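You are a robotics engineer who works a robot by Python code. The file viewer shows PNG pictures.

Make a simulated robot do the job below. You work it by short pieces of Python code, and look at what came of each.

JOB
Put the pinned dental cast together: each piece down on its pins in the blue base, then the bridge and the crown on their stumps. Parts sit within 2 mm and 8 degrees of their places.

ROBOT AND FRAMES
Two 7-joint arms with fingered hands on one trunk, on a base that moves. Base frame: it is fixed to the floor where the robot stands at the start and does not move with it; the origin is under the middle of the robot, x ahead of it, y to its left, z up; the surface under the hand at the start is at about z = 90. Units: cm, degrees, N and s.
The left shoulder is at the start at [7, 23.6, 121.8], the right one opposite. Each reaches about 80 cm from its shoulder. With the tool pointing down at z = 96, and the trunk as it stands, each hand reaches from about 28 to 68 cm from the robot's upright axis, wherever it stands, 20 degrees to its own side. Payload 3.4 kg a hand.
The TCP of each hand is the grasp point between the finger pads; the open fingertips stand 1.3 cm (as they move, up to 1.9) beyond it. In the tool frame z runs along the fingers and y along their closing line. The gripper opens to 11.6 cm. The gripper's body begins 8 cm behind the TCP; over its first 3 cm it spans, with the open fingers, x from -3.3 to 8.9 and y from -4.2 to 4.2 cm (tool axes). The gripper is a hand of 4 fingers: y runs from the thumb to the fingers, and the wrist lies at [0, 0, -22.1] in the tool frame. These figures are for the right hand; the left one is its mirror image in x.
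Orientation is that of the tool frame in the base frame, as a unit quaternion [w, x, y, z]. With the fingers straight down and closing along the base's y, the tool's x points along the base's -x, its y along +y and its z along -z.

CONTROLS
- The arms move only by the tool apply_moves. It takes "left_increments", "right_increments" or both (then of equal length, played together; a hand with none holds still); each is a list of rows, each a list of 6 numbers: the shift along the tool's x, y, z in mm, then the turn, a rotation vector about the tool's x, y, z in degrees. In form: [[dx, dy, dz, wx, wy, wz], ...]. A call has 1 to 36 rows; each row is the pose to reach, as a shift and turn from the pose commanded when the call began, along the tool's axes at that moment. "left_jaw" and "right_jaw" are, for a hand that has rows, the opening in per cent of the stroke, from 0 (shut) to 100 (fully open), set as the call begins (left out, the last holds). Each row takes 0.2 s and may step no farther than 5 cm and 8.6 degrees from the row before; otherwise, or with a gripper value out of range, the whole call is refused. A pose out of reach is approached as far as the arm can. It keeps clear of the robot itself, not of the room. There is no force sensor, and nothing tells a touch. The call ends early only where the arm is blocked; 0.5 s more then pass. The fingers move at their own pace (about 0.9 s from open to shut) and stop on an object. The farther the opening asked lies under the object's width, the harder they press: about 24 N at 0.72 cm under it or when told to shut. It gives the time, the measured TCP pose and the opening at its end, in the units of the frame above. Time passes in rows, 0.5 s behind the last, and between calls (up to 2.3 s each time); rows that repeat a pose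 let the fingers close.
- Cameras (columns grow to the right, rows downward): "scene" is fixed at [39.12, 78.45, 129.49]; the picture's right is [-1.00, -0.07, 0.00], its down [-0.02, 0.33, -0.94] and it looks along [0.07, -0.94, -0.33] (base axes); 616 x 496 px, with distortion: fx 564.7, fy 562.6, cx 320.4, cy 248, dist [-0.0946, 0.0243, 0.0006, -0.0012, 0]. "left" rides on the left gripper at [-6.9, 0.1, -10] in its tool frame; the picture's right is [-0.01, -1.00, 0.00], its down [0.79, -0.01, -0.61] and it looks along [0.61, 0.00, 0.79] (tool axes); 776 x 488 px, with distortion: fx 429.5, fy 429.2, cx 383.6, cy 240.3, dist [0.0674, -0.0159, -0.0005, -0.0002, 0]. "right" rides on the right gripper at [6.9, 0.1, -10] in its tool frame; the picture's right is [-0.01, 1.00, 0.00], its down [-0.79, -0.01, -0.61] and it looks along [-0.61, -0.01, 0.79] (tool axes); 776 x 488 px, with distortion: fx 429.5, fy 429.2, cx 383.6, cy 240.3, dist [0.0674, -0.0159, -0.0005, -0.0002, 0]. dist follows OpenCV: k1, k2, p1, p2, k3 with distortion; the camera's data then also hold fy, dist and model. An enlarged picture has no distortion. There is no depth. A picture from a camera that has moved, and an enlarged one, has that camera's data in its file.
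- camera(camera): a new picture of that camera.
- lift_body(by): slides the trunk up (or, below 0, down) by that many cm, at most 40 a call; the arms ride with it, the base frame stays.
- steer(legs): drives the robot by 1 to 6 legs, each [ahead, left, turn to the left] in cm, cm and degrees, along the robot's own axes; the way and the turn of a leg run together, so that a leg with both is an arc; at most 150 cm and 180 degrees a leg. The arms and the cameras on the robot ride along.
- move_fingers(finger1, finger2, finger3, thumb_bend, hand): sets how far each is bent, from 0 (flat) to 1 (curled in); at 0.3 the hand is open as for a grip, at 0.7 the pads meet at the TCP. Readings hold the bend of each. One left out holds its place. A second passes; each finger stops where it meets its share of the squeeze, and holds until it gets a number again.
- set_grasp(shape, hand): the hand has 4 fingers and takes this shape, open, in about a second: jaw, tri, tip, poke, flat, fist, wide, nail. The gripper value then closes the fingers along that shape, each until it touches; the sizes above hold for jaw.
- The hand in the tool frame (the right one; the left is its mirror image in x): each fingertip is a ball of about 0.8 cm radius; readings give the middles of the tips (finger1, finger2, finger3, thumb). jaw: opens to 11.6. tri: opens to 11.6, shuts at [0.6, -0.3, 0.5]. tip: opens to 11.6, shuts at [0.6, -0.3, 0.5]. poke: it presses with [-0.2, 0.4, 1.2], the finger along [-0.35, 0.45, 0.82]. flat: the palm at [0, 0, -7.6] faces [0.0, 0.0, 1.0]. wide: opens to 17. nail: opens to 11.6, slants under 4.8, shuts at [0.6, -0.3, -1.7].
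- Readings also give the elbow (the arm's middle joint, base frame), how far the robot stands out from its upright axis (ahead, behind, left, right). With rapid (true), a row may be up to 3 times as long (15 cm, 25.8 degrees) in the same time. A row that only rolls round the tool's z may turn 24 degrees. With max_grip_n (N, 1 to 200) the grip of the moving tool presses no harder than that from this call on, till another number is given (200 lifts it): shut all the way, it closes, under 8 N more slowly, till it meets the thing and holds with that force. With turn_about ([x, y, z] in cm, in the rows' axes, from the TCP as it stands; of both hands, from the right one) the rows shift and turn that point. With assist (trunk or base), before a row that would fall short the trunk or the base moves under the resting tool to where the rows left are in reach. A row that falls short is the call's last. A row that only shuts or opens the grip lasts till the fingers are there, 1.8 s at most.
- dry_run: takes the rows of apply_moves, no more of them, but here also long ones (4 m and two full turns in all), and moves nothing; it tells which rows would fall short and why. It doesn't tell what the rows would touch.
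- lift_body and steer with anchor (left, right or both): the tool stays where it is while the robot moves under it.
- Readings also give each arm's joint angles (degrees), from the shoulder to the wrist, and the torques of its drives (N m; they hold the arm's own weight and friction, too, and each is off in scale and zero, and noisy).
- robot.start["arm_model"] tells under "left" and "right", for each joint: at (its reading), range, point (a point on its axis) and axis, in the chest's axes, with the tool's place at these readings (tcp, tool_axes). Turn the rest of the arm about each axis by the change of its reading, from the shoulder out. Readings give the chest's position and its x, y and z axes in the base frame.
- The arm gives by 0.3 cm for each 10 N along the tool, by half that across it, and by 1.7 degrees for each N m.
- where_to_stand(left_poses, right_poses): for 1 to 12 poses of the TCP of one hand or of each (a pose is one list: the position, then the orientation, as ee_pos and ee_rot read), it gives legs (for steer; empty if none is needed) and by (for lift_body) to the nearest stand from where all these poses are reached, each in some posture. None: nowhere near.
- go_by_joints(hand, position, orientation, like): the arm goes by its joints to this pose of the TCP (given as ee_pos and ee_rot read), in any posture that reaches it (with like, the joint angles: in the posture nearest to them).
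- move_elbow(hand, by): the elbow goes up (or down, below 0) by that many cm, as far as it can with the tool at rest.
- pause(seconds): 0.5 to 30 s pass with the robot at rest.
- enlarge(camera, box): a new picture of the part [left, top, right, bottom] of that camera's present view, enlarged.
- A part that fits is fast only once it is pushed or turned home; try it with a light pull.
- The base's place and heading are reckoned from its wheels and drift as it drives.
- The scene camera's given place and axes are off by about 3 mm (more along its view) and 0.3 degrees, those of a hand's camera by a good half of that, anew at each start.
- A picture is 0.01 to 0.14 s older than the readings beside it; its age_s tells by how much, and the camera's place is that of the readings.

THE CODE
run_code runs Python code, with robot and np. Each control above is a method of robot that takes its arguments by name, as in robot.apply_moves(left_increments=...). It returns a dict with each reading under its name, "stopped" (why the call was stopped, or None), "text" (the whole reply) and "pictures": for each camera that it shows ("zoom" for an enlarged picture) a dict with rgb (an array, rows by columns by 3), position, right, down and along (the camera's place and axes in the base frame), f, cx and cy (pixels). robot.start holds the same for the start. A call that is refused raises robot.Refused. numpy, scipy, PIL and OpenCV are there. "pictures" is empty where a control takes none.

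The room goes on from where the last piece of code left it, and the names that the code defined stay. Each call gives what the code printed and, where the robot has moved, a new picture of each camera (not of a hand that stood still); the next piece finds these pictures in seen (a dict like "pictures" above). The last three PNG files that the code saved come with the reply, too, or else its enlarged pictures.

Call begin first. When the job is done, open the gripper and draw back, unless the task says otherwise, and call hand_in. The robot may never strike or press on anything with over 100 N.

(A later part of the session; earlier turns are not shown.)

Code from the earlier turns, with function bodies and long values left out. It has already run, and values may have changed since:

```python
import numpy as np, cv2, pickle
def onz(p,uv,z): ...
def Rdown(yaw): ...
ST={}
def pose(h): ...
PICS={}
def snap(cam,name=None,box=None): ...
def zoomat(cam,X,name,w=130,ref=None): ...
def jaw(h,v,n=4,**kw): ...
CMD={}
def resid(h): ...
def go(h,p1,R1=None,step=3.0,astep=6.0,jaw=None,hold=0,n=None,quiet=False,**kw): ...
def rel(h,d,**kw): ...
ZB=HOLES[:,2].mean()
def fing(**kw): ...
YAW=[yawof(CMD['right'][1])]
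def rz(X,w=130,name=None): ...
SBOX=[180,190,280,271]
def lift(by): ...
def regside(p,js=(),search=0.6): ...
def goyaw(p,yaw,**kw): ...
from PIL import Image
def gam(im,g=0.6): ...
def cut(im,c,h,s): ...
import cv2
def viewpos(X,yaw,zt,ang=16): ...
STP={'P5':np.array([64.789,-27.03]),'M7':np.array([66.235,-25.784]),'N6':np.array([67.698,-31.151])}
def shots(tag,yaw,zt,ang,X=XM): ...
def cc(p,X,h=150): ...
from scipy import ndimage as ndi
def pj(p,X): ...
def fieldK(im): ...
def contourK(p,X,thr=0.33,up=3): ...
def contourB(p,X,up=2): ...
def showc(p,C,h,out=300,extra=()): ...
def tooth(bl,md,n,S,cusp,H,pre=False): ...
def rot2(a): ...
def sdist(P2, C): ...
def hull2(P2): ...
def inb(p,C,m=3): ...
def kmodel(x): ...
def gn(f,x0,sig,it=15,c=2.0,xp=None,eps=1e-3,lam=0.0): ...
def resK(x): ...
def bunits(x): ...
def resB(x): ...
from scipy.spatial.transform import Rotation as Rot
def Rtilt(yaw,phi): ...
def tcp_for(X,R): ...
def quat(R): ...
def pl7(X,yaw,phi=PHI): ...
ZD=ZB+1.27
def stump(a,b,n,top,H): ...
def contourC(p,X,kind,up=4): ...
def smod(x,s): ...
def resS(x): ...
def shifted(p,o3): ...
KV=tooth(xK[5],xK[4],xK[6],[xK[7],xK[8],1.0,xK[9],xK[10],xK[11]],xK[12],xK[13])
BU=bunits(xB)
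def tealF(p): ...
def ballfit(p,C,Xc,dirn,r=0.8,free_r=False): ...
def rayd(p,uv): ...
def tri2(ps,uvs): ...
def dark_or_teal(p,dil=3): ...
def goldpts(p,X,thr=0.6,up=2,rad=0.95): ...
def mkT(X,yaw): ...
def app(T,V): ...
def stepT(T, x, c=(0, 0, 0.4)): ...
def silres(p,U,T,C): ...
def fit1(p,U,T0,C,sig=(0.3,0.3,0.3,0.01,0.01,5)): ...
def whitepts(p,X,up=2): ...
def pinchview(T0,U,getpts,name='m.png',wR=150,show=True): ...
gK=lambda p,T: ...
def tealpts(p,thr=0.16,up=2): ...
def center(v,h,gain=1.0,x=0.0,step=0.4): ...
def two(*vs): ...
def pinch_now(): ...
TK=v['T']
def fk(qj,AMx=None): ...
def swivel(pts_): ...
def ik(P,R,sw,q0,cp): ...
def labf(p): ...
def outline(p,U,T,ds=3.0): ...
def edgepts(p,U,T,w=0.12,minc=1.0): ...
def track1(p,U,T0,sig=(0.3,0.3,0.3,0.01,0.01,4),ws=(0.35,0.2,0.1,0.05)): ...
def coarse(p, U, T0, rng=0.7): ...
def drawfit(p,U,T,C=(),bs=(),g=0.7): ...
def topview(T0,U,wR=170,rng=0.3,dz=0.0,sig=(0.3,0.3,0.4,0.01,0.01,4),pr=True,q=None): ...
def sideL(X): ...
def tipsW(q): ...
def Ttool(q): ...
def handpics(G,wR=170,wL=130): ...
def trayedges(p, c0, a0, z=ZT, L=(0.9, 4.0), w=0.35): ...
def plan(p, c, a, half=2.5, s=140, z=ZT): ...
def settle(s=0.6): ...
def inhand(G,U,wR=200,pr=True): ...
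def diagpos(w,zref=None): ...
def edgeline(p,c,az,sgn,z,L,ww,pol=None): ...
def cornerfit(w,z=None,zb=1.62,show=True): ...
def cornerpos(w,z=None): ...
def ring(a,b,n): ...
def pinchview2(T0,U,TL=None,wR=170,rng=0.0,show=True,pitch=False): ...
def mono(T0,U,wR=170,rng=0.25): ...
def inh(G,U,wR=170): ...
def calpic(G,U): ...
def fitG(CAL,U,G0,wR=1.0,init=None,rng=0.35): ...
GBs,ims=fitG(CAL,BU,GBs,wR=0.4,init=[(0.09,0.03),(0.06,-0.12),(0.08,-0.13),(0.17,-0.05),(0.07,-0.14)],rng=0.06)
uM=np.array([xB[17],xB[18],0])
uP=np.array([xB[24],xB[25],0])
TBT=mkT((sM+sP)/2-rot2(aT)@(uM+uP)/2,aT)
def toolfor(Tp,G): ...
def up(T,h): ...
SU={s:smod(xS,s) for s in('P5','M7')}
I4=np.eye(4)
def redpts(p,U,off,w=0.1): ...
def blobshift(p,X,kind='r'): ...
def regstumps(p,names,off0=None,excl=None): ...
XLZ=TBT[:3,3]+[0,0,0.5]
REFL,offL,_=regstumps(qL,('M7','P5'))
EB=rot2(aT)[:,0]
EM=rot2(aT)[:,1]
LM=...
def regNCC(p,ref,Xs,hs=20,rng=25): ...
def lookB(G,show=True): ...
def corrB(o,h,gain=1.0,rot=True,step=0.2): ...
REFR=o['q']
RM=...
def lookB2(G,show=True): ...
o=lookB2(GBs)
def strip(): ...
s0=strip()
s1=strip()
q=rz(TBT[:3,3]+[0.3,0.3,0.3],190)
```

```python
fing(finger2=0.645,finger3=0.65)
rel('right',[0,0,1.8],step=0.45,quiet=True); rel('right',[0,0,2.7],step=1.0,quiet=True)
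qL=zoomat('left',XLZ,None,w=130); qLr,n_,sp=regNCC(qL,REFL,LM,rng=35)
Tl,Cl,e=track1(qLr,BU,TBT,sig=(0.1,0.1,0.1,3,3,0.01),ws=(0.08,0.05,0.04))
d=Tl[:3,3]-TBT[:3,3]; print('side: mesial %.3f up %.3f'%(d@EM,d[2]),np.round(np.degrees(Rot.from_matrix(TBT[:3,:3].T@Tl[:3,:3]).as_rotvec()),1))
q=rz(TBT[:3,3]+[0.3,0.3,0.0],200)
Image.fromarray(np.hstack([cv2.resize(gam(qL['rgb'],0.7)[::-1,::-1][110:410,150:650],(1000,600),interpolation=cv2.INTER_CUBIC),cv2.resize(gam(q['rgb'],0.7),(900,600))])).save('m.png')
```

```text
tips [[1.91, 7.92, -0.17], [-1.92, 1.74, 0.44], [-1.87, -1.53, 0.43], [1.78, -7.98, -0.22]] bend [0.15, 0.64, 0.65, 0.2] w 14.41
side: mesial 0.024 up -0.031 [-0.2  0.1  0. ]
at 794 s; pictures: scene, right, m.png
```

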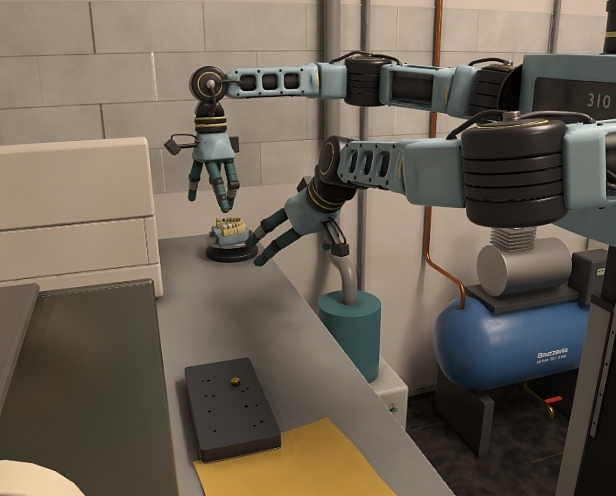

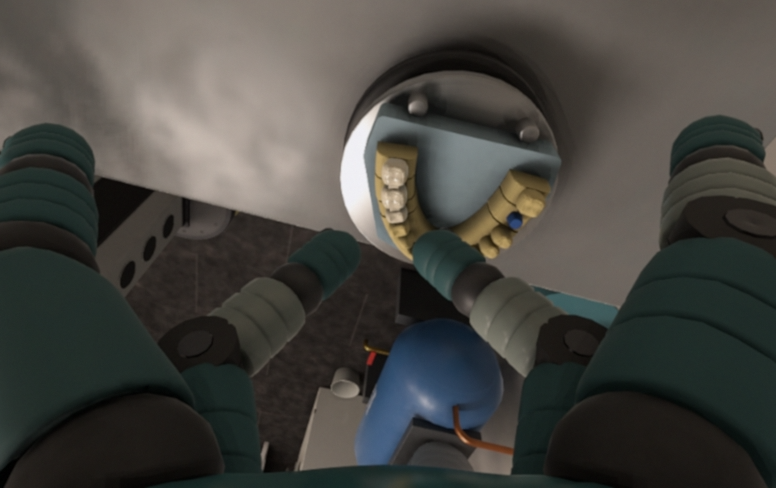

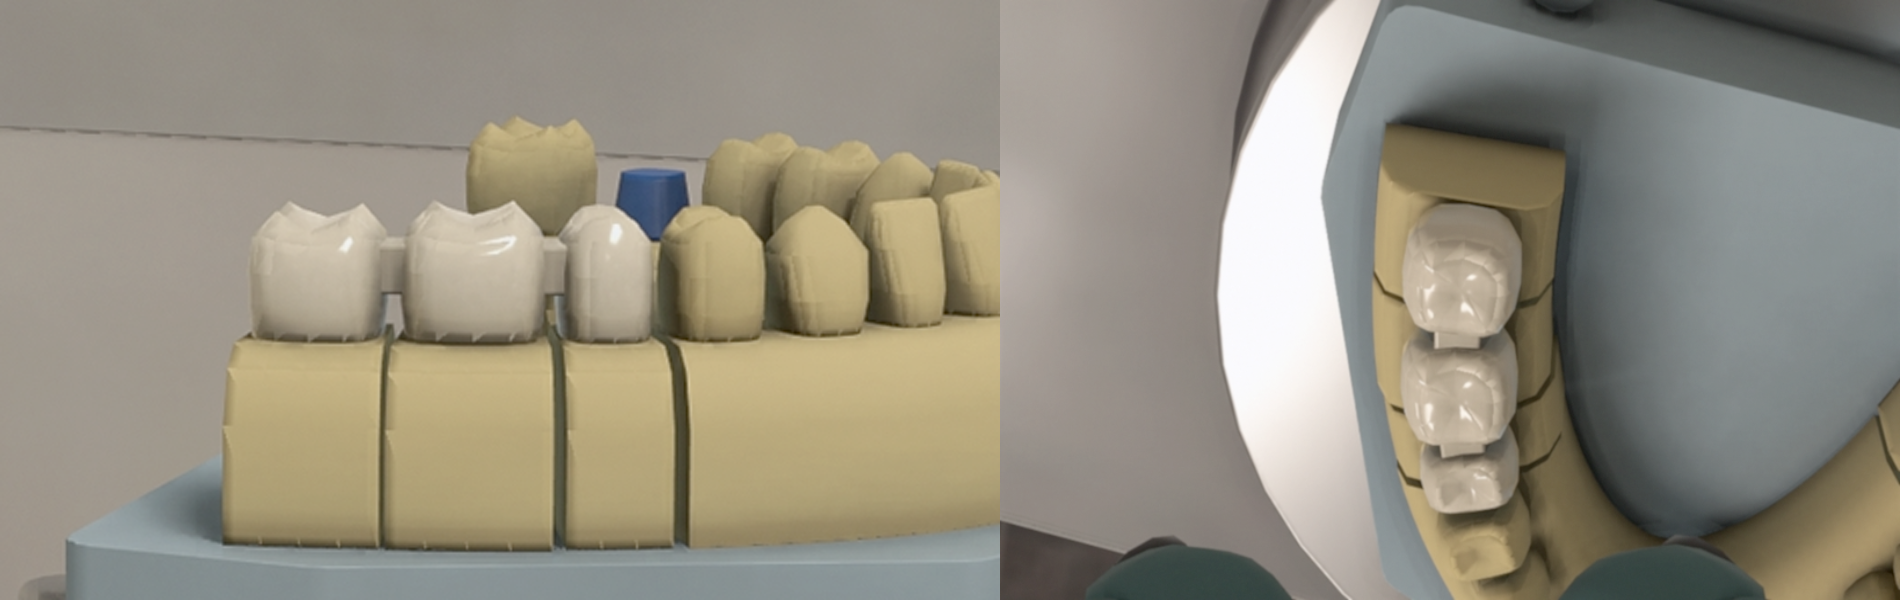

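```python
XK6=np.r_[STP['N6'],ZD]; RK6=Rdown(190.2); YAW[0]=190.2
rs=resid('right')[0]
go('right',tcp_for(XK6+[0,0,5.0],RK6)-rs,RK6,step=1.0,astep=5,quiet=True)
fing(finger2=0.66,finger3=0.66)
PICS['n6a']=rz(XK6+[0,0,0.3],130)
PICS['n6L']=zoomat('left',XK6+[0,0,0.3],None,w=130); PICS['n6S']=regside(snap('scene',None,SBOX))
p=viewpos(XK6,190.2,101.5,13); goyaw(p-rs,190.2,quiet=True); PICS['n6b']=rz(XK6+[0,0,0.3],130)
p=viewpos(XK6,100.2,101.5,13); goyaw(p-rs+[0,0,1.0],100.2,quiet=True); PICS['n6c']=rz(XK6+[0,0,0.3],130)
Image.fromarray(np.vstack([np.hstack([gam(PICS[n]['rgb'],0.7) for n in('n6a','n6b')]),np.hstack([gam(PICS['n6c']['rgb'],0.7),gam(PICS['n6L']['rgb'][::-1,::-1],0.7)])])).save('m.png')
```

```text
tips [[1.91, 7.92, -0.17], [-1.94, 1.36, 0.37], [-1.93, -1.52, 0.47], [1.78, -7.98, -0.22]] bend [0.15, 0.66, 0.66, 0.2] w 14.41
at 801 s; pictures: scene, right, m.png
```

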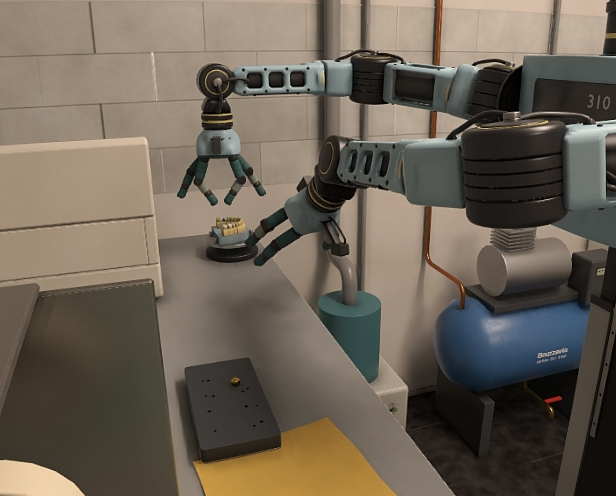

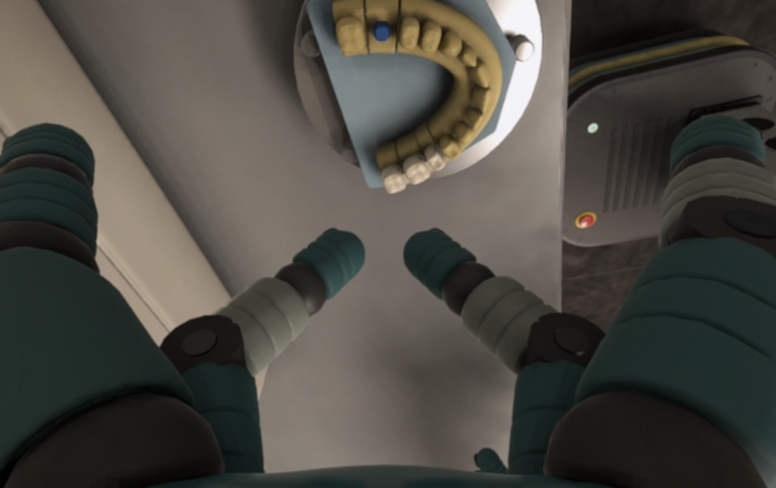

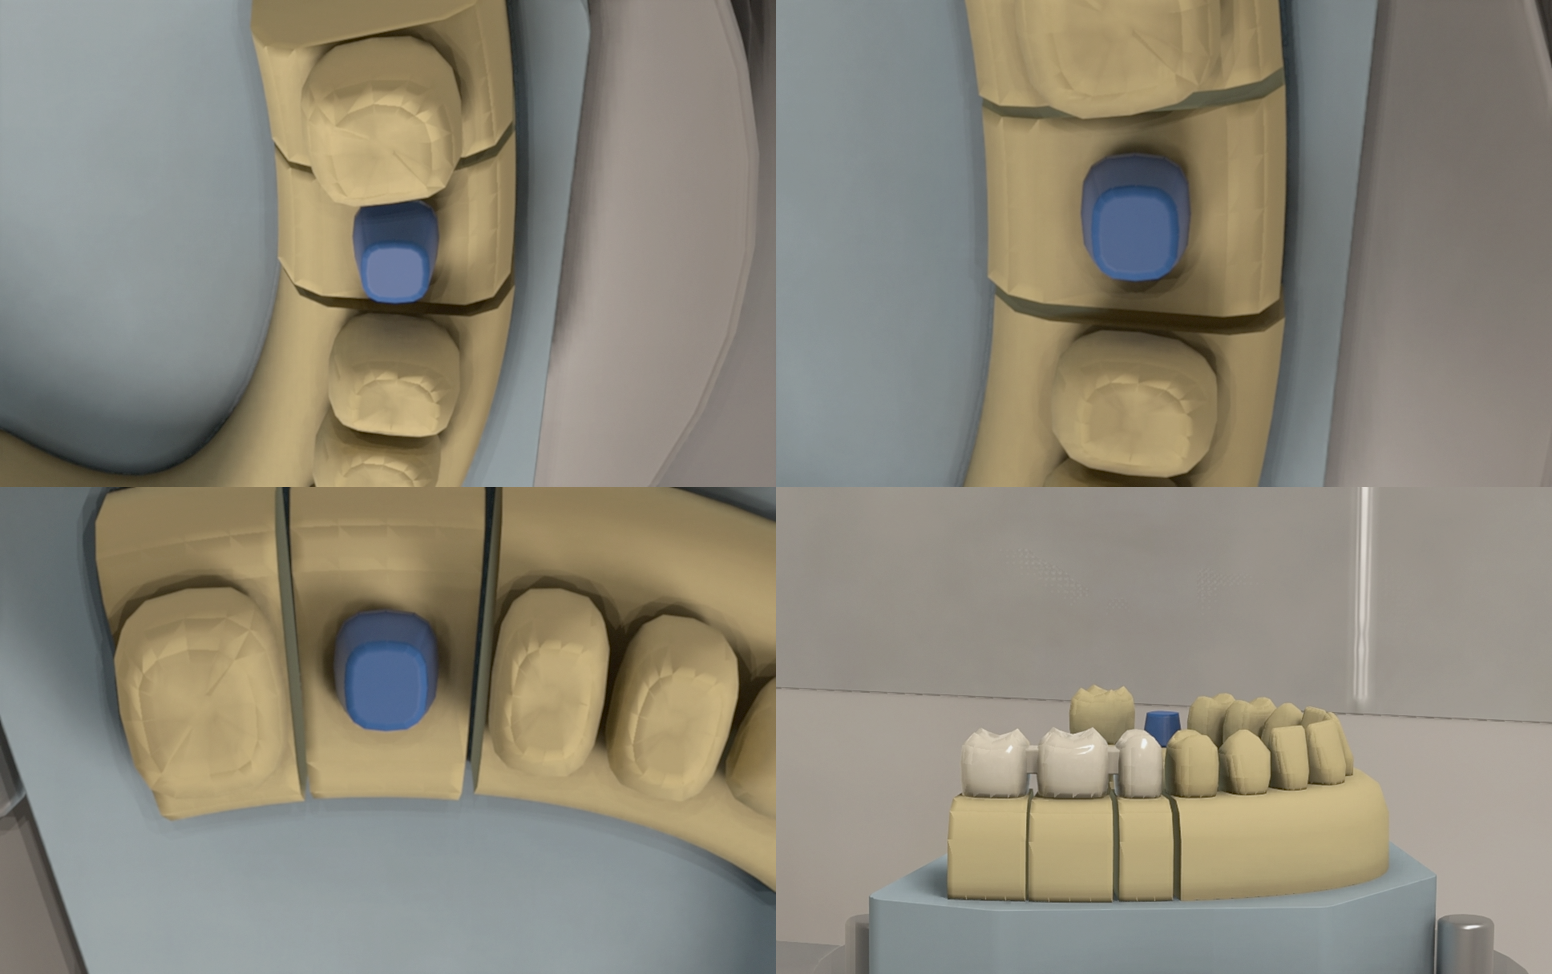

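```python
def bluepts(p,X,up=4):
    f=cv2.GaussianBlur(p['rgb'].astype(np.float32),(0,0),0.6); F=(f[...,2]-f[...,1])/(f[...,2]+f[...,1]+10)-0.075
    F=cv2.resize(F,None,fx=up,fy=up,interpolation=cv2.INTER_LINEAR); m=ndi.binary_opening(ndi.binary_fill_holes(F>0),iterations=3)
    L,n=ndi.label(m); c=(pj(p,X)+0.5)*up
    cs=[(np.linalg.norm(np.array(ndi.center_of_mass(L==l))[::-1]-c),l) for l in np.where(np.bincount(L.ravel())>60*up*up)[0] if l>0]
    cs,_=cv2.findContours((L==min(cs)[1]).astype(np.uint8),cv2.RETR_EXTERNAL,cv2.CHAIN_APPROX_NONE)
    return (max(cs,key=len)[:,0,:]+0.5)/up-0.5
PICS['n6Lr']=regNCC(zoomat('left',XLZ,None,w=130),REFL,LM,rng=35)[0]
VW6=['n6a','n6b','n6c','cast118b','n6Lr','n6S']
C6={v_:bluepts(PICS[v_],XK6+[0,0,0.3]) for v_ in VW6}
def m6(x): return stump(x[2],x[3],x[5],x[6],x[7])@rot2(x[4]).T+[x[0],x[1],ZD]
def res6(x):
    r=[]
    for j,v_ in enumerate(VW6):
        p=PICS[v_]; sc=np.dot(XK6-p['position'],p['along'])/p['f']; C=inb(p,C6[v_]); C=C[::max(1,len(C)//80)]
        r.append(sdist(pj(p,m6(x)+x[8+3*j:11+3*j]),C)*sc/max(0.008,sc*0.8))
    return np.concatenate(r)
x6,r,sd=gn(res6,np.r_[STP['N6'],0.31,0.3,-79.8,3.3,0.79,0.48,np.zeros(18)],np.r_[0.04,0.04,0.05,0.05,4,0.5,0.05,0.03,[0.2]*12,[0.03]*6],it=18,c=1.5)
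print(np.round(x6[:8],3),np.round(sd[:8],3),np.round(x6[8:].reshape(-1,3),2).tolist())
Image.fromarray(np.hstack([showc(PICS[v_],C6[v_],(85 if j<4 else 30),310,[hull2(pj(PICS[v_],m6(x6)+x6[8+3*j:11+3*j]))]) for j,v_ in enumerate(VW6)])).save('m.png')
```

```text
[ 67.718 -31.187   0.271   0.265 -79.35    3.334   0.82    0.463] [0.019 0.024 0.001 0.001 0.48  0.089 0.006 0.004] [[0.22, -0.03, 0.54], [0.11, 0.15, 0.66], [-0.04, -0.09, 0.49], [-0.08, 0.0, 0.54], [0.01, -0.01, 0.02], [0.02, -0.01, 0.05]]
at 801 s; pictures: m.png
```

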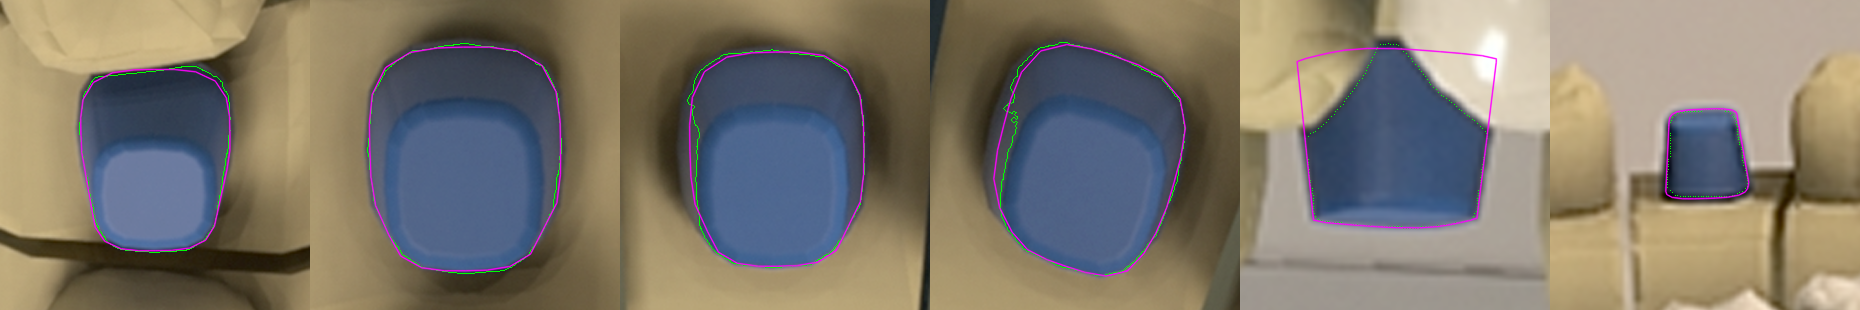

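```python
def res6(x):
    r=[]
    for j,v_ in enumerate(VW6):
        p=PICS[v_]; sc=np.dot(XK6-p['position'],p['along'])/p['f']; C=inb(p,C6[v_]); C=C[::max(1,len(C)//80)]
        rr=sdist(pj(p,m6(x)+x[8+3*j:11+3*j]),C)
        r.append(rr*sc/0.008 if j<4 else (rr+0.6)*sc/0.04)
    return np.concatenate(r)
x6,r,sd=gn(res6,np.r_[STP['N6'],0.29,0.28,-79.8,3.3,0.80,0.48,np.zeros(18)],np.r_[0.04,0.04,0.05,0.05,4,0.5,0.05,0.02,[0.2,0.2,0.05]*4,[0.02]*6],it=18,c=1.5)
print(np.round(x6[:8],3),np.round(x6[8:].reshape(-1,3),2).tolist())
SU['N6']=m6(x6)
LBASE2=(CMD['left'][0].copy(),CMD['left'][1].copy())
go('left',np.array([44.23,31.58,101.0]),CMD['left'][1],step=3,quiet=True); go('left',np.array([44.23,31.58,96.8]),CMD['left'][1],step=1.5)
rel('right',[0,0,3],quiet=True)
XK=np.array([53.85,22.0,92.3]); KW={}
go('right',viewpos(XK,152.5,103,15),Rdown(152.5),step=3,astep=7,quiet=True); YAW[0]=152.5
for yw in (152.5,62.5,242.5,332.5):
    p=viewpos(XK,yw,99.0,15)
    goyaw(p,yw,quiet=True); settle(0.5); KW[yw]=rz(XK,130); print(yw,resid('right')[0])
Image.fromarray(np.hstack([cv2.resize(cc(dict(KW[y],rgb=gam(KW[y]['rgb'],0.6)),XK,150),None,fx=1.55,fy=1.55,interpolation=cv2.INTER_CUBIC) for y in KW])).save('m.png')
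```

```text
[ 67.725 -31.195   0.281   0.276 -79.994   3.333   0.819   0.488] [[-0.07, -0.07, 0.0], [-0.02, 0.14, 0.07], [-0.06, 0.02, -0.02], [-0.12, 0.1, 0.0], [0.0, -0.0, 0.01], [0.01, -0.01, 0.03]]
left cmd [44.23 31.58 96.8 ] ypr [129.42  44.27   0.15] res [-0.03 -0.01 -0.16] [ 0.11 -0.01  0.08] w 11.58 J [78.1, 56.7, -91.9, 99.9, -68.6, 43.2, 45.3]
152.5 [ 0.521  0.35  -0.19 ]
62.5 [0.41  0.279 0.08 ]
242.5 [ 0.06   0.011 -0.09 ]
time: 829.0
left_ee_pos: [44.1, 31.64, 96.78]
left_ee_rot: [0.162, 0.837, -0.396, 0.341]
left_grip_width: 11.58
left_shape: jaw
left_bend: [0.3, 0.3, 0.3, 0.3]
left_fingertips: [[-2.01, 6.62, 0.51], [1.9, 6.61, 0.55], [1.89, -6.59, 0.58], [-1.92, -6.55, 0.47]]
left_joint angles: [77.5, 56.9, -90.7, 100.4, -69.4, 43.7, 45.9]
left_joint torques: [9.02, 1.36, 6.52, 0.48, 0.32, -0.56, -0.14]
left_elbow: [5.14, 51.36, 118.42]
right_ee_pos: [56.13, 20.89, 98.88]
right_ee_rot: [0.003, 0.275, 0.962, 0.0]
right_grip_width: 14.41
right_shape: fingers
right_bend: [0.15, 0.66, 0.66, 0.2]
right_fingertips: [[1.91, 7.95, -0.2], [-1.94, 1.36, 0.37], [-1.93, -1.52, 0.47], [1.78, -7.98, -0.22]]
right_joint angles: [90.9, 2.4, -94.2, 46.1, -86.9, 87.4, -171.8]
right_joint torques: [18.29, -0.74, 3.74, -0.27, -0.01, -0.05, -0.01]
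right_elbow: [41.03, -6.21, 122.08]
right hand out of reach, approached as far as the arm can: row 16 (row 16: joint 7 at its end (1 is at the shoulder); short by 0.3 cm and 4.0 degrees)
right joints allow a turn about the tool's z of: [340.0, 0.0]
trunk travel left (down, up): [-73.3, 20.7]
robot x, y, heading: [0.65, 0.54, 22.9]
stands out: [65.7, 26.3, 51.6, 29.2]
chest position: [0.97, 1.09, 122.1]
chest axes: [[0.9219, 0.3875, -0.0035], [-0.3875, 0.9219, -0.001], [0.0028, 0.0023, 1.0]]
Traceback (most recent call last):
  File "code199", line 18, in <module>
    goyaw(p,yw,quiet=True); settle(0.5); KW[yw]=rz(XK,130); print(yw,resid('right')[0])
    ~~~~~^^^^^^^^^^^^^^^^^
  File "code82", line 6, in goyaw
    go('right',p0+(np.array(p)-p0)*i/n,Rdown(y0+(yaw-y0)*i/n)@TILT[0],**kw); YAW[0]=y0+(yaw-y0)*i/n
    ~~^^^^^^^^^^^^^^^^^^^^^^^^^^^^^^^^^^^^^^^^^^^^^^^^^^^^^^^^^^^^^^^^^^^^^
RuntimeError: fell short
at 829 s; pictures: scene, right, left, 1813_zoom.png, 1816_zoom.png, 1820_zoom.png
```

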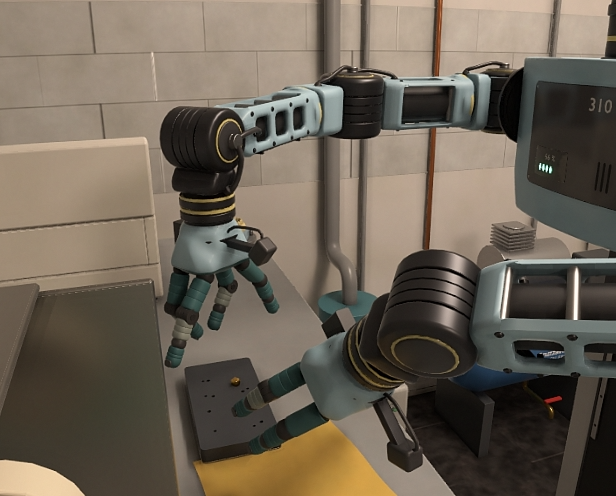

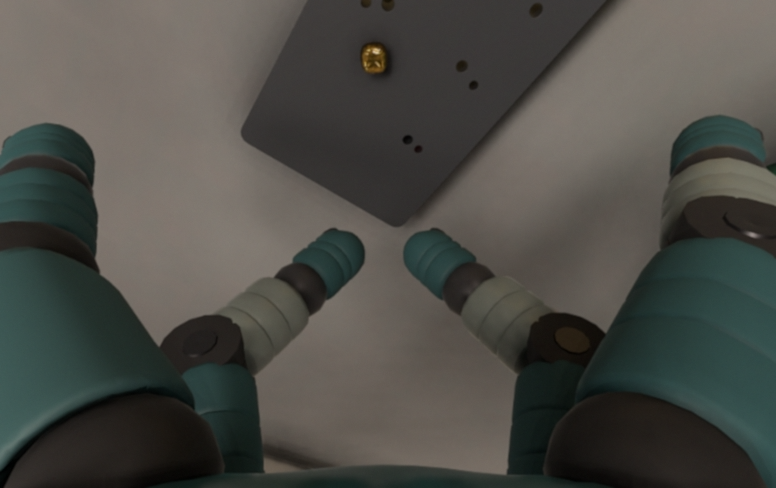

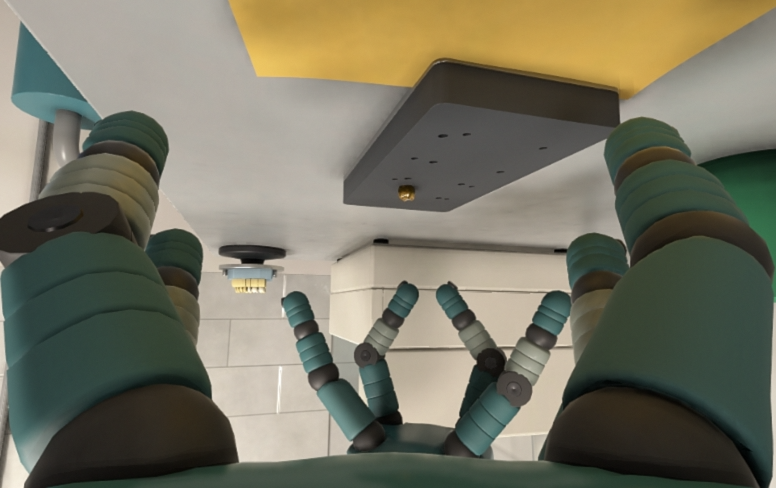

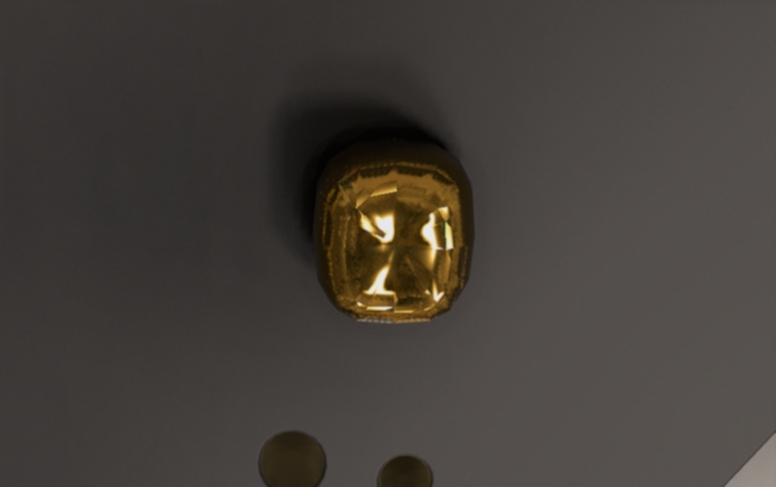

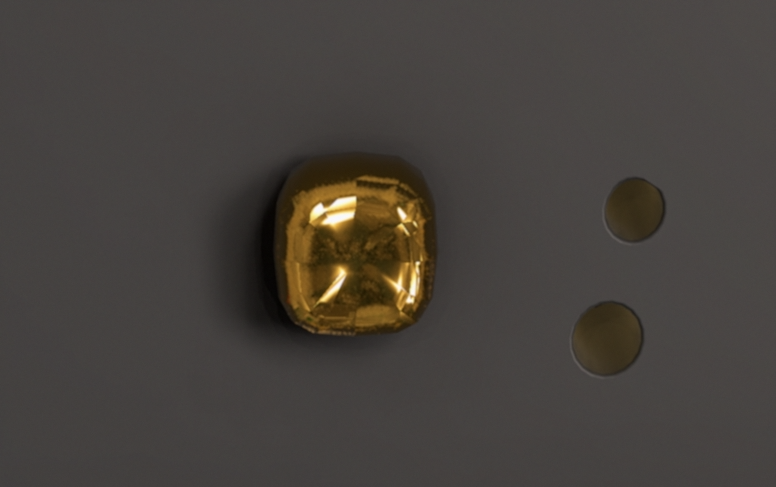

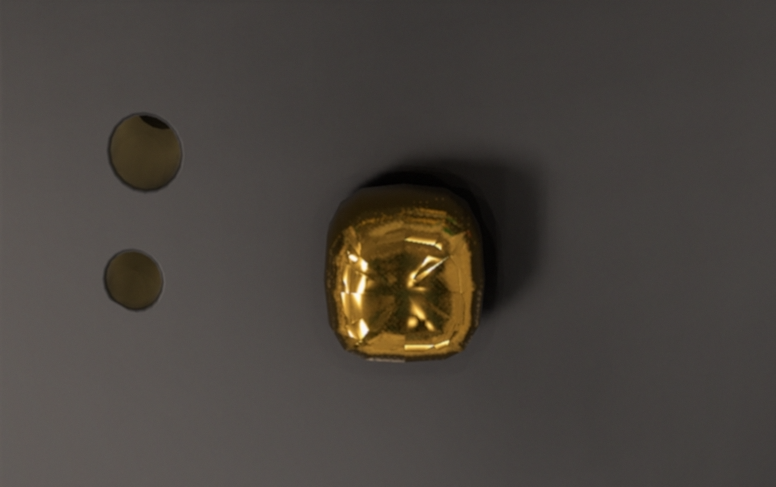

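```python
import inspect
print(pose('right'), CMD['right'], YAW)
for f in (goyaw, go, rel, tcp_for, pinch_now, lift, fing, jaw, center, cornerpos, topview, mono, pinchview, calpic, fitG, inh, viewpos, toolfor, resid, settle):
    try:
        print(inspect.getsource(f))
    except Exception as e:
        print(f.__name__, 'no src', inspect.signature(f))
```

```text
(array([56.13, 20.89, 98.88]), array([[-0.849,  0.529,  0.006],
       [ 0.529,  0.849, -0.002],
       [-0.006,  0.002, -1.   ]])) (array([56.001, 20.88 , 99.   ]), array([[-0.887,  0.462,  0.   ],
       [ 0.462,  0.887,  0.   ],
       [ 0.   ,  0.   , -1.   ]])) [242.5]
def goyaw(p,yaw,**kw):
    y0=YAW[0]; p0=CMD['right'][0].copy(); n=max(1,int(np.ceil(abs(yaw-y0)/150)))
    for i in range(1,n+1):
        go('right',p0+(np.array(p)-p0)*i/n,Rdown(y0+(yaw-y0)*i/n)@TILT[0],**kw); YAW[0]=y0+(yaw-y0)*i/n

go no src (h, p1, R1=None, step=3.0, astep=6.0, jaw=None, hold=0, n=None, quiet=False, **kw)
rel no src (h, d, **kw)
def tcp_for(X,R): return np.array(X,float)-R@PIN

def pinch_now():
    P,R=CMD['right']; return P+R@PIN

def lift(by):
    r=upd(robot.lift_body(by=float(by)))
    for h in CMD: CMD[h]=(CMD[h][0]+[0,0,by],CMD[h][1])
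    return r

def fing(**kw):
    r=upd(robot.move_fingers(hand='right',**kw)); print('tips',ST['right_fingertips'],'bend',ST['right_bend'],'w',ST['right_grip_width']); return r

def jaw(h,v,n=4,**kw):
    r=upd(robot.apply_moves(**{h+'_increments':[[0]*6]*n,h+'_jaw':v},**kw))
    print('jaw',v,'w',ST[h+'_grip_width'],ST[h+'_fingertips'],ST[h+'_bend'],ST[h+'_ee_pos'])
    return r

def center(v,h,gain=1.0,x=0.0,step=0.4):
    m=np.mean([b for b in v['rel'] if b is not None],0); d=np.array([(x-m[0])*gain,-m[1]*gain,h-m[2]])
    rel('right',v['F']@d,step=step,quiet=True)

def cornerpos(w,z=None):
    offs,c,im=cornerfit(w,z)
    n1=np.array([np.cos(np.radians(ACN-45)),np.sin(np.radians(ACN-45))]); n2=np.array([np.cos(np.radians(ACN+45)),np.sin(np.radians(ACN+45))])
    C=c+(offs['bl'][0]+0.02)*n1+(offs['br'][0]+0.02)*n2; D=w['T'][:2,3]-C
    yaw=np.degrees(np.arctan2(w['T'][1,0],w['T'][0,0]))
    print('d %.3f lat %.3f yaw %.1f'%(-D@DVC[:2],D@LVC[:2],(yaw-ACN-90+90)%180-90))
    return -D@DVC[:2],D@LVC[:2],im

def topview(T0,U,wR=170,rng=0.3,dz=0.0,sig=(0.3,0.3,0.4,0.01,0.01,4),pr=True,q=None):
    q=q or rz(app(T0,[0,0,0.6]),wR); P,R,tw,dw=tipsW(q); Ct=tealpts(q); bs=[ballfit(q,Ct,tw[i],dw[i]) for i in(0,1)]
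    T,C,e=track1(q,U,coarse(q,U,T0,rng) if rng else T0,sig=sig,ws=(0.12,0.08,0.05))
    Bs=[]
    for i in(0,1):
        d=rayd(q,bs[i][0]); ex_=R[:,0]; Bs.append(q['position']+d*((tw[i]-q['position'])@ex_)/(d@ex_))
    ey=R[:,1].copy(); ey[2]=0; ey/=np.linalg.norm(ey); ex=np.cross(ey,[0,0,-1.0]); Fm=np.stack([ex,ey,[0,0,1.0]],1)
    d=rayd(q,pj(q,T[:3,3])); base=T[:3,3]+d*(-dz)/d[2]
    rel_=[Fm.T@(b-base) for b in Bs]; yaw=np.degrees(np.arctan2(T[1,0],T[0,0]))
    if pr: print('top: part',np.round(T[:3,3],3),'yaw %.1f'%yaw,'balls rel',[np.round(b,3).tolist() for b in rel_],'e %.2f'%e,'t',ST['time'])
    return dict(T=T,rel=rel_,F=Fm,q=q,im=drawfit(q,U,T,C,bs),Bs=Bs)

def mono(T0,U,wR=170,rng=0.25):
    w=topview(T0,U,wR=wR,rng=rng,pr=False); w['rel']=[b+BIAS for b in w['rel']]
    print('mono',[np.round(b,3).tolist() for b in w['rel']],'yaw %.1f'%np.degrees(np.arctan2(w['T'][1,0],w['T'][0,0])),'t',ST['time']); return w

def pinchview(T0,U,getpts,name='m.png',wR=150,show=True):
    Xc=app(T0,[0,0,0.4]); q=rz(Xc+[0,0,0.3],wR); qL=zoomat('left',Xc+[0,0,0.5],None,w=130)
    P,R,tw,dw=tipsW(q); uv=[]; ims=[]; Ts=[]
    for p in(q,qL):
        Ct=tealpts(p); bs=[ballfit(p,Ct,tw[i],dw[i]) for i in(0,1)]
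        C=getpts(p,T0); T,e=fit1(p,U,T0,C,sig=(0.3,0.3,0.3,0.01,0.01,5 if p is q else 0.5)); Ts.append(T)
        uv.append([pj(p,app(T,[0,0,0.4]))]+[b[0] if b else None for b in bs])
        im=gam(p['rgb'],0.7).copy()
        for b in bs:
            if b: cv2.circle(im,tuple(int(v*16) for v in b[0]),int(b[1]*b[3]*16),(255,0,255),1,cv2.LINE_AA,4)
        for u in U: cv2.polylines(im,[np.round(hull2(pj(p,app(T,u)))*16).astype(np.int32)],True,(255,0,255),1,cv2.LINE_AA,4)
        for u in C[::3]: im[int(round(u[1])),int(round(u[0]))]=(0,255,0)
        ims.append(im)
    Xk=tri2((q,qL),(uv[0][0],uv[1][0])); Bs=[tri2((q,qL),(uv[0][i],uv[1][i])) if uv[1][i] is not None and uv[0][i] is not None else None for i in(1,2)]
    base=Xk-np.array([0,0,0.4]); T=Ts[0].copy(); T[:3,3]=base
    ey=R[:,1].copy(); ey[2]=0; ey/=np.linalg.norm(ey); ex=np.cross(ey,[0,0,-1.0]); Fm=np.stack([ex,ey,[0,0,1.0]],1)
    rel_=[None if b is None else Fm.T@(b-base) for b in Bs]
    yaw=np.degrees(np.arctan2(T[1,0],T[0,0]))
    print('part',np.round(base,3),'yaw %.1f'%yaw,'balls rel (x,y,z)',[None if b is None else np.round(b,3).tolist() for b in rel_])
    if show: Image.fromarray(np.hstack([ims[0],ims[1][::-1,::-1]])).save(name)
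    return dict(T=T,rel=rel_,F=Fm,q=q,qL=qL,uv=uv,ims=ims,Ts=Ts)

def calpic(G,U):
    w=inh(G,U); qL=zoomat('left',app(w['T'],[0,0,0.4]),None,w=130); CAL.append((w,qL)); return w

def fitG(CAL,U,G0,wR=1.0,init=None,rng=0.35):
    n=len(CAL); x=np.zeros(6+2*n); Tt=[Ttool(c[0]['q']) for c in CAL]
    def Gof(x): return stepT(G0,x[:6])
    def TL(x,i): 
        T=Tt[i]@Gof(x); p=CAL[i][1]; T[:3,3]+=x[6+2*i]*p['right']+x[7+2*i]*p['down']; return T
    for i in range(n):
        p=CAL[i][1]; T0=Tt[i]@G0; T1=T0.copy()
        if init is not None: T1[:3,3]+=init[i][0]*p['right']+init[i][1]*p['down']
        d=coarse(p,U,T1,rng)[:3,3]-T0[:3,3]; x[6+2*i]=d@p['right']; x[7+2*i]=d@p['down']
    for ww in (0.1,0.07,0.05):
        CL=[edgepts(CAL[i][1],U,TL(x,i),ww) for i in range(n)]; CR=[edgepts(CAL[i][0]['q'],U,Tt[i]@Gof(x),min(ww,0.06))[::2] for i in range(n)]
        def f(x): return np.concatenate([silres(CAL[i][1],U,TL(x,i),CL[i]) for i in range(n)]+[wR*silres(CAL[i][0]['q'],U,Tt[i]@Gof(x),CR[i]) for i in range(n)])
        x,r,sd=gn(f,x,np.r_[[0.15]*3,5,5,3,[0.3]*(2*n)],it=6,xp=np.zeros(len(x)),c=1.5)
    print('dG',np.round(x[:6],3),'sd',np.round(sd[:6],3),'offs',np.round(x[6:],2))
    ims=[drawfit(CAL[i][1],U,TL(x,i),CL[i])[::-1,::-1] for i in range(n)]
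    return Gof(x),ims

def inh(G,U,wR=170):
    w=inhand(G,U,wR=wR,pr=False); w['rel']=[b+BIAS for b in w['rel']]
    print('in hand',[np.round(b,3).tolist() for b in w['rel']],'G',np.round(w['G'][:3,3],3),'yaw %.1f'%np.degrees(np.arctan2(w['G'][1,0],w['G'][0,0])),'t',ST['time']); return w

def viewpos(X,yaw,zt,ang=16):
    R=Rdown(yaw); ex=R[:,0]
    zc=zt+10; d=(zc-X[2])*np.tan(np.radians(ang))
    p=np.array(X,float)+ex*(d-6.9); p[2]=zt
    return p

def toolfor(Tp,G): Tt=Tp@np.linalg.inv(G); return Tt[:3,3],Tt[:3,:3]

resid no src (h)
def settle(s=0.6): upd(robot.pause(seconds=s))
at 829 s; pictures: none, as the robot has not moved
```

```python
P,R=pose('right'); CMD['right']=(np.array([56.0,20.88,98.95]),Rdown(327.0)); YAW[0]=327.0
print(ST["right joints allow a turn about the tool's z of"], ST['right_joint angles'])
KW[328]=rz(app(TK,[0,0,0.5]),130)
ims=[]
for k,p in KW.items():
    C=gK(p,TK); T,e=fit1(p,[KV],TK,C,sig=(0.3,0.3,0.01,0.01,0.01,0.01))
    print(k,np.round(T[:3,3],3),e,p['rgb'].shape)
    im=drawfit(p,[KV],T,C); c=pj(p,app(T,[0,0,0.4])).astype(int)
    ims.append(cv2.resize(np.pad(im,((300,300),(300,300),(0,0)))[c[1]+300-150:c[1]+300+150,c[0]+300-150:c[0]+300+150],(480,480),interpolation=cv2.INTER_CUBIC))
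Image.fromarray(np.hstack(ims)).save('a.png')
```

```text
[340.0, 0.0] [90.9, 2.4, -94.2, 46.1, -86.9, 87.4, -171.8]
152.5 [53.904 21.895 91.845] 0.9805036059786538 (487, 776, 3)
62.5 [53.938 21.909 91.841] 1.0675826146319216 (487, 776, 3)
242.5 [53.833 21.852 91.832] 1.4262085606984736 (487, 776, 3)
328 [54.021 21.82  91.841] 1.4277750059274184 (487, 776, 3)
at 829 s; pictures: a.png
```

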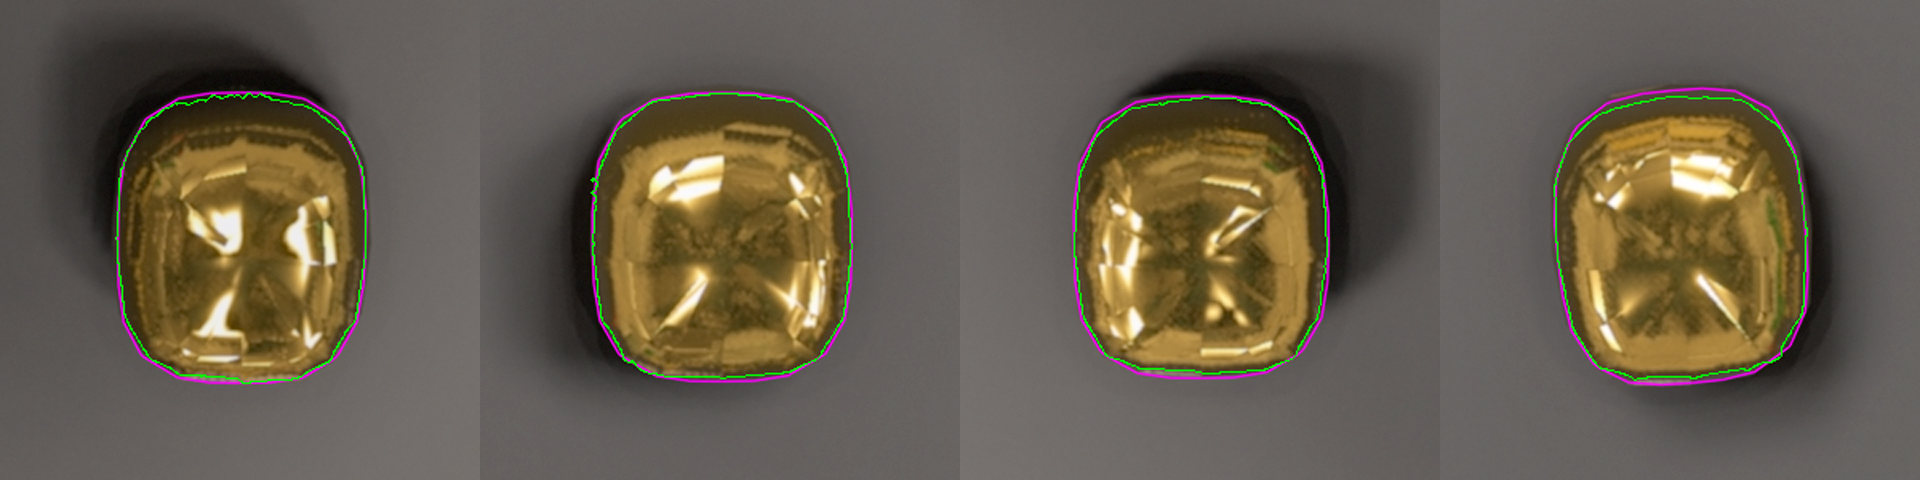

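```python
for k,p in KW.items():
    C=gK(p,TK); T,e=fit1(p,[KV],TK,C,sig=(0.3,0.3,0.01,0.01,0.01,0.01))
    T2,C2,e2=track1(p,[KV],T,sig=(0.1,0.1,0.001,0.01,0.01,3),ws=(0.05,0.04))
    # scale fit in x,y
    def f(x):
        return silres(p,[KV*np.array([1+x[0],1+x[1],1])],stepT(T2,np.r_[x[2],x[3],0,0,0,x[4]]),C2)
    x,r,sd=gn(f,np.zeros(5),(0.1,0.1,0.1,0.1,3),it=8,xp=np.zeros(5),c=1.5)
    print(k,'half x %.3f y %.3f'%(abs(KV[:,0]).max()*(1+x[0]),abs(KV[:,1]).max()*(1+x[1])),np.round(sd[:2]*0.48,3),'yaw %.1f'%np.degrees(np.arctan2(T2[1,0],T2[0,0])),np.round(x[4],1),len(C2))
print(np.round(KV[np.argsort(KV[:,2])][::6],2))
```

```text
152.5 half x 0.490 y 0.470 [0.002 0.002] yaw 146.9 -0.5 90
62.5 half x 0.487 y 0.478 [0.001 0.002] yaw 153.8 -0.2 103
242.5 half x 0.483 y 0.457 [0.001 0.002] yaw 152.7 -0.4 103
328 half x 0.476 y 0.481 [0.001 0.002] yaw 151.1 0.5 103
[[ 0.45  0.    0.  ]
 [ 0.    0.43  0.  ]
 [-0.45  0.    0.  ]
 [-0.   -0.43  0.  ]
 [ 0.47  0.    0.12]
 [ 0.    0.46  0.12]
 [-0.47  0.    0.12]
 [-0.   -0.46  0.12]
 [ 0.49  0.    0.3 ]
 [ 0.    0.47  0.3 ]
 [-0.49  0.    0.3 ]
 [-0.   -0.47  0.3 ]
 [ 0.49  0.    0.5 ]
 [ 0.    0.48  0.5 ]
 [-0.49  0.    0.5 ]
 [-0.   -0.48  0.5 ]
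 [ 0.46  0.    0.65]
 [ 0.    0.44  0.65]
 [-0.46  0.    0.65]
 [-0.   -0.44  0.65]
 [ 0.33  0.    0.76]
 [ 0.    0.32  0.76]
 [-0.33  0.    0.76]
 [-0.   -0.32  0.76]
 [ 0.29  0.28  0.82]]
at 829 s; pictures: none, as the robot has not moved
```

```python
from scipy.spatial.transform import Rotation as Rot
XK=np.array([53.9,21.88,91.9])
def nadirpose(yaw,th=18,zt=96.5):
    R=Rdown(yaw)@Rot.from_euler('y',th,degrees=True).as_matrix()
    c=R@np.array([6.9,0.1,-10]); p=XK-c; p[2]=zt
    return p,R
goyaw(np.array([56.0,20.88,99.0]),287.5,quiet=True)
p,R=nadirpose(287.5); print(p)
go('right',p+[0,0,2],R,quiet=True); go('right',p,R,quiet=True); settle(0.6)
KN={}
KN[287.5]=rz(XK+[0,0,0.4],130); print(KN[287.5]['position'],pose('right')[0])
Image.fromarray(gam(KN[287.5]['rgb'],0.7)).save('a.png')
```

```text
[54.849 18.539 96.5  ]
[ 53.705  21.877 107.844] [54.85 18.66 96.28]
at 834 s; pictures: scene, right, a.png
```

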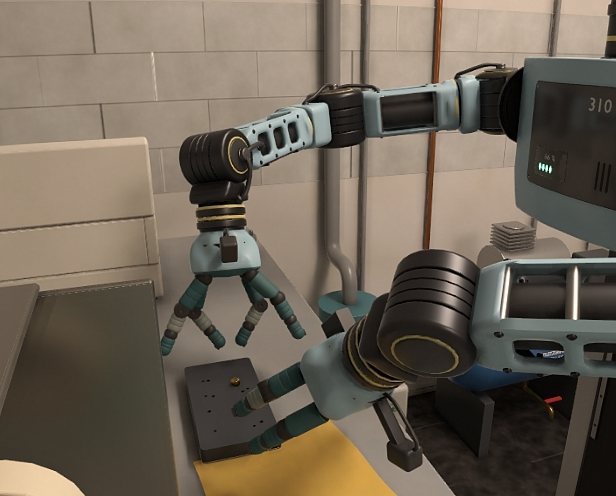

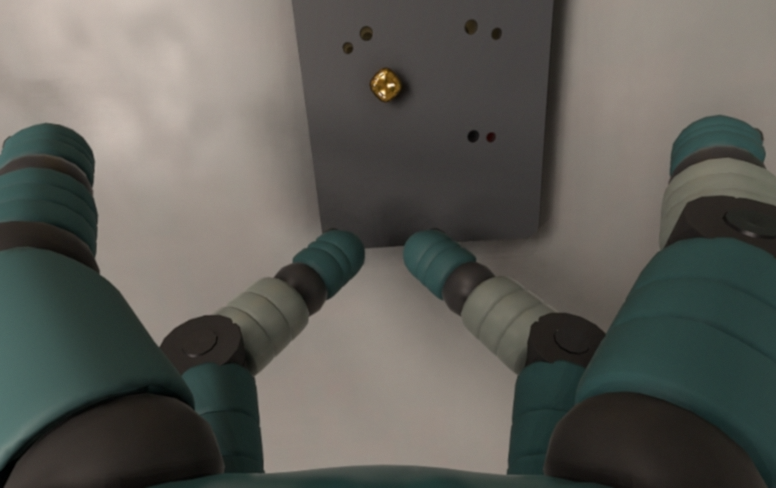

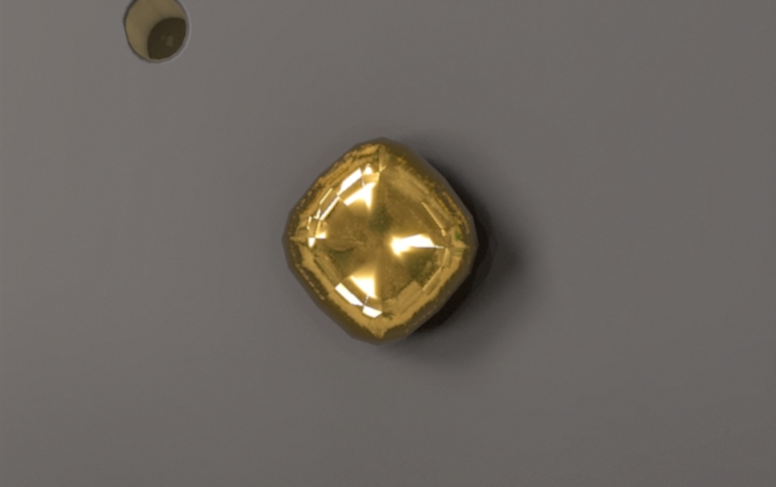

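```python
for yw in (242.5,197.5):
    p,R=nadirpose(yw); print(np.round(p,1))
    if yw==197.5: break
    go('right',p,R,quiet=True); settle(0.6); KN[yw]=rz(XK+[0,0,0.4],130); KN[yw+0.01]=rz(XK+[0,0,0.4],130)
YAW[0]=242.5
def rect(p,c,az,z,S=400,half=0.7):
    a=np.radians(az); ex=np.array([np.cos(a),np.sin(a),0]); ey=np.array([-np.sin(a),np.cos(a),0])
    g=np.arange(-half,half,1/S); X=np.array([c[0],c[1],z])+g[None,:,None]*ex-g[:,None,None]*ey
    uv=pj(p,X.reshape(-1,3)).reshape(len(g),len(g),2).astype(np.float32)
    return cv2.remap(p['rgb'],uv[...,0],uv[...,1],cv2.INTER_CUBIC)
ims=[]
for k,p in KN.items():
    C=gK(p,TK); T,e=fit1(p,[KV],TK,C,sig=(0.3,0.3,0.001,0.01,0.01,3))
    T2,C2,e2=track1(p,[KV],T,sig=(0.1,0.1,0.001,0.01,0.01,3),ws=(0.05,0.04))
    def f(x): return silres(p,[KV*np.array([1+x[0],1+x[1],1])],stepT(T2,np.r_[x[2],x[3],0,0,0,x[4]]),C2)
    x,r,sd=gn(f,np.zeros(5),(0.1,0.1,0.1,0.1,3),it=8,xp=np.zeros(5),c=1.5)
    print(k,'half x %.3f y %.3f'%(abs(KV[:,0]).max()*(1+x[0]),abs(KV[:,1]).max()*(1+x[1])),'yaw %.1f'%np.degrees(np.arctan2(T2[1,0],T2[0,0])),np.round(x[4],1),len(C2),np.round(T2[:3,3],3))
    im=gam(rect(p,T2[:3,3],152.5,T2[2,3]+0.45),0.55).copy()
    for v in (-0.48,0.48):
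        i=int(round((0.7+v)*400)); im[i,::4]=(0,255,255); im[::4,i]=(0,255,255)
    ims.append(im)
Image.fromarray(np.hstack(ims)).save('a.png')
```

```text
[52.2 18.8 96.5]
[50.6 20.9 96.5]
287.5 half x 0.478 y 0.478 yaw 148.2 1.3 100 [53.883 21.869 91.873]
242.5 half x 0.487 y 0.468 yaw 147.6 -0.7 100 [53.972 21.879 91.874]
242.51 half x 0.486 y 0.468 yaw 147.3 -0.5 100 [53.973 21.88  91.874]
at 837 s; pictures: scene, right, a.png
```

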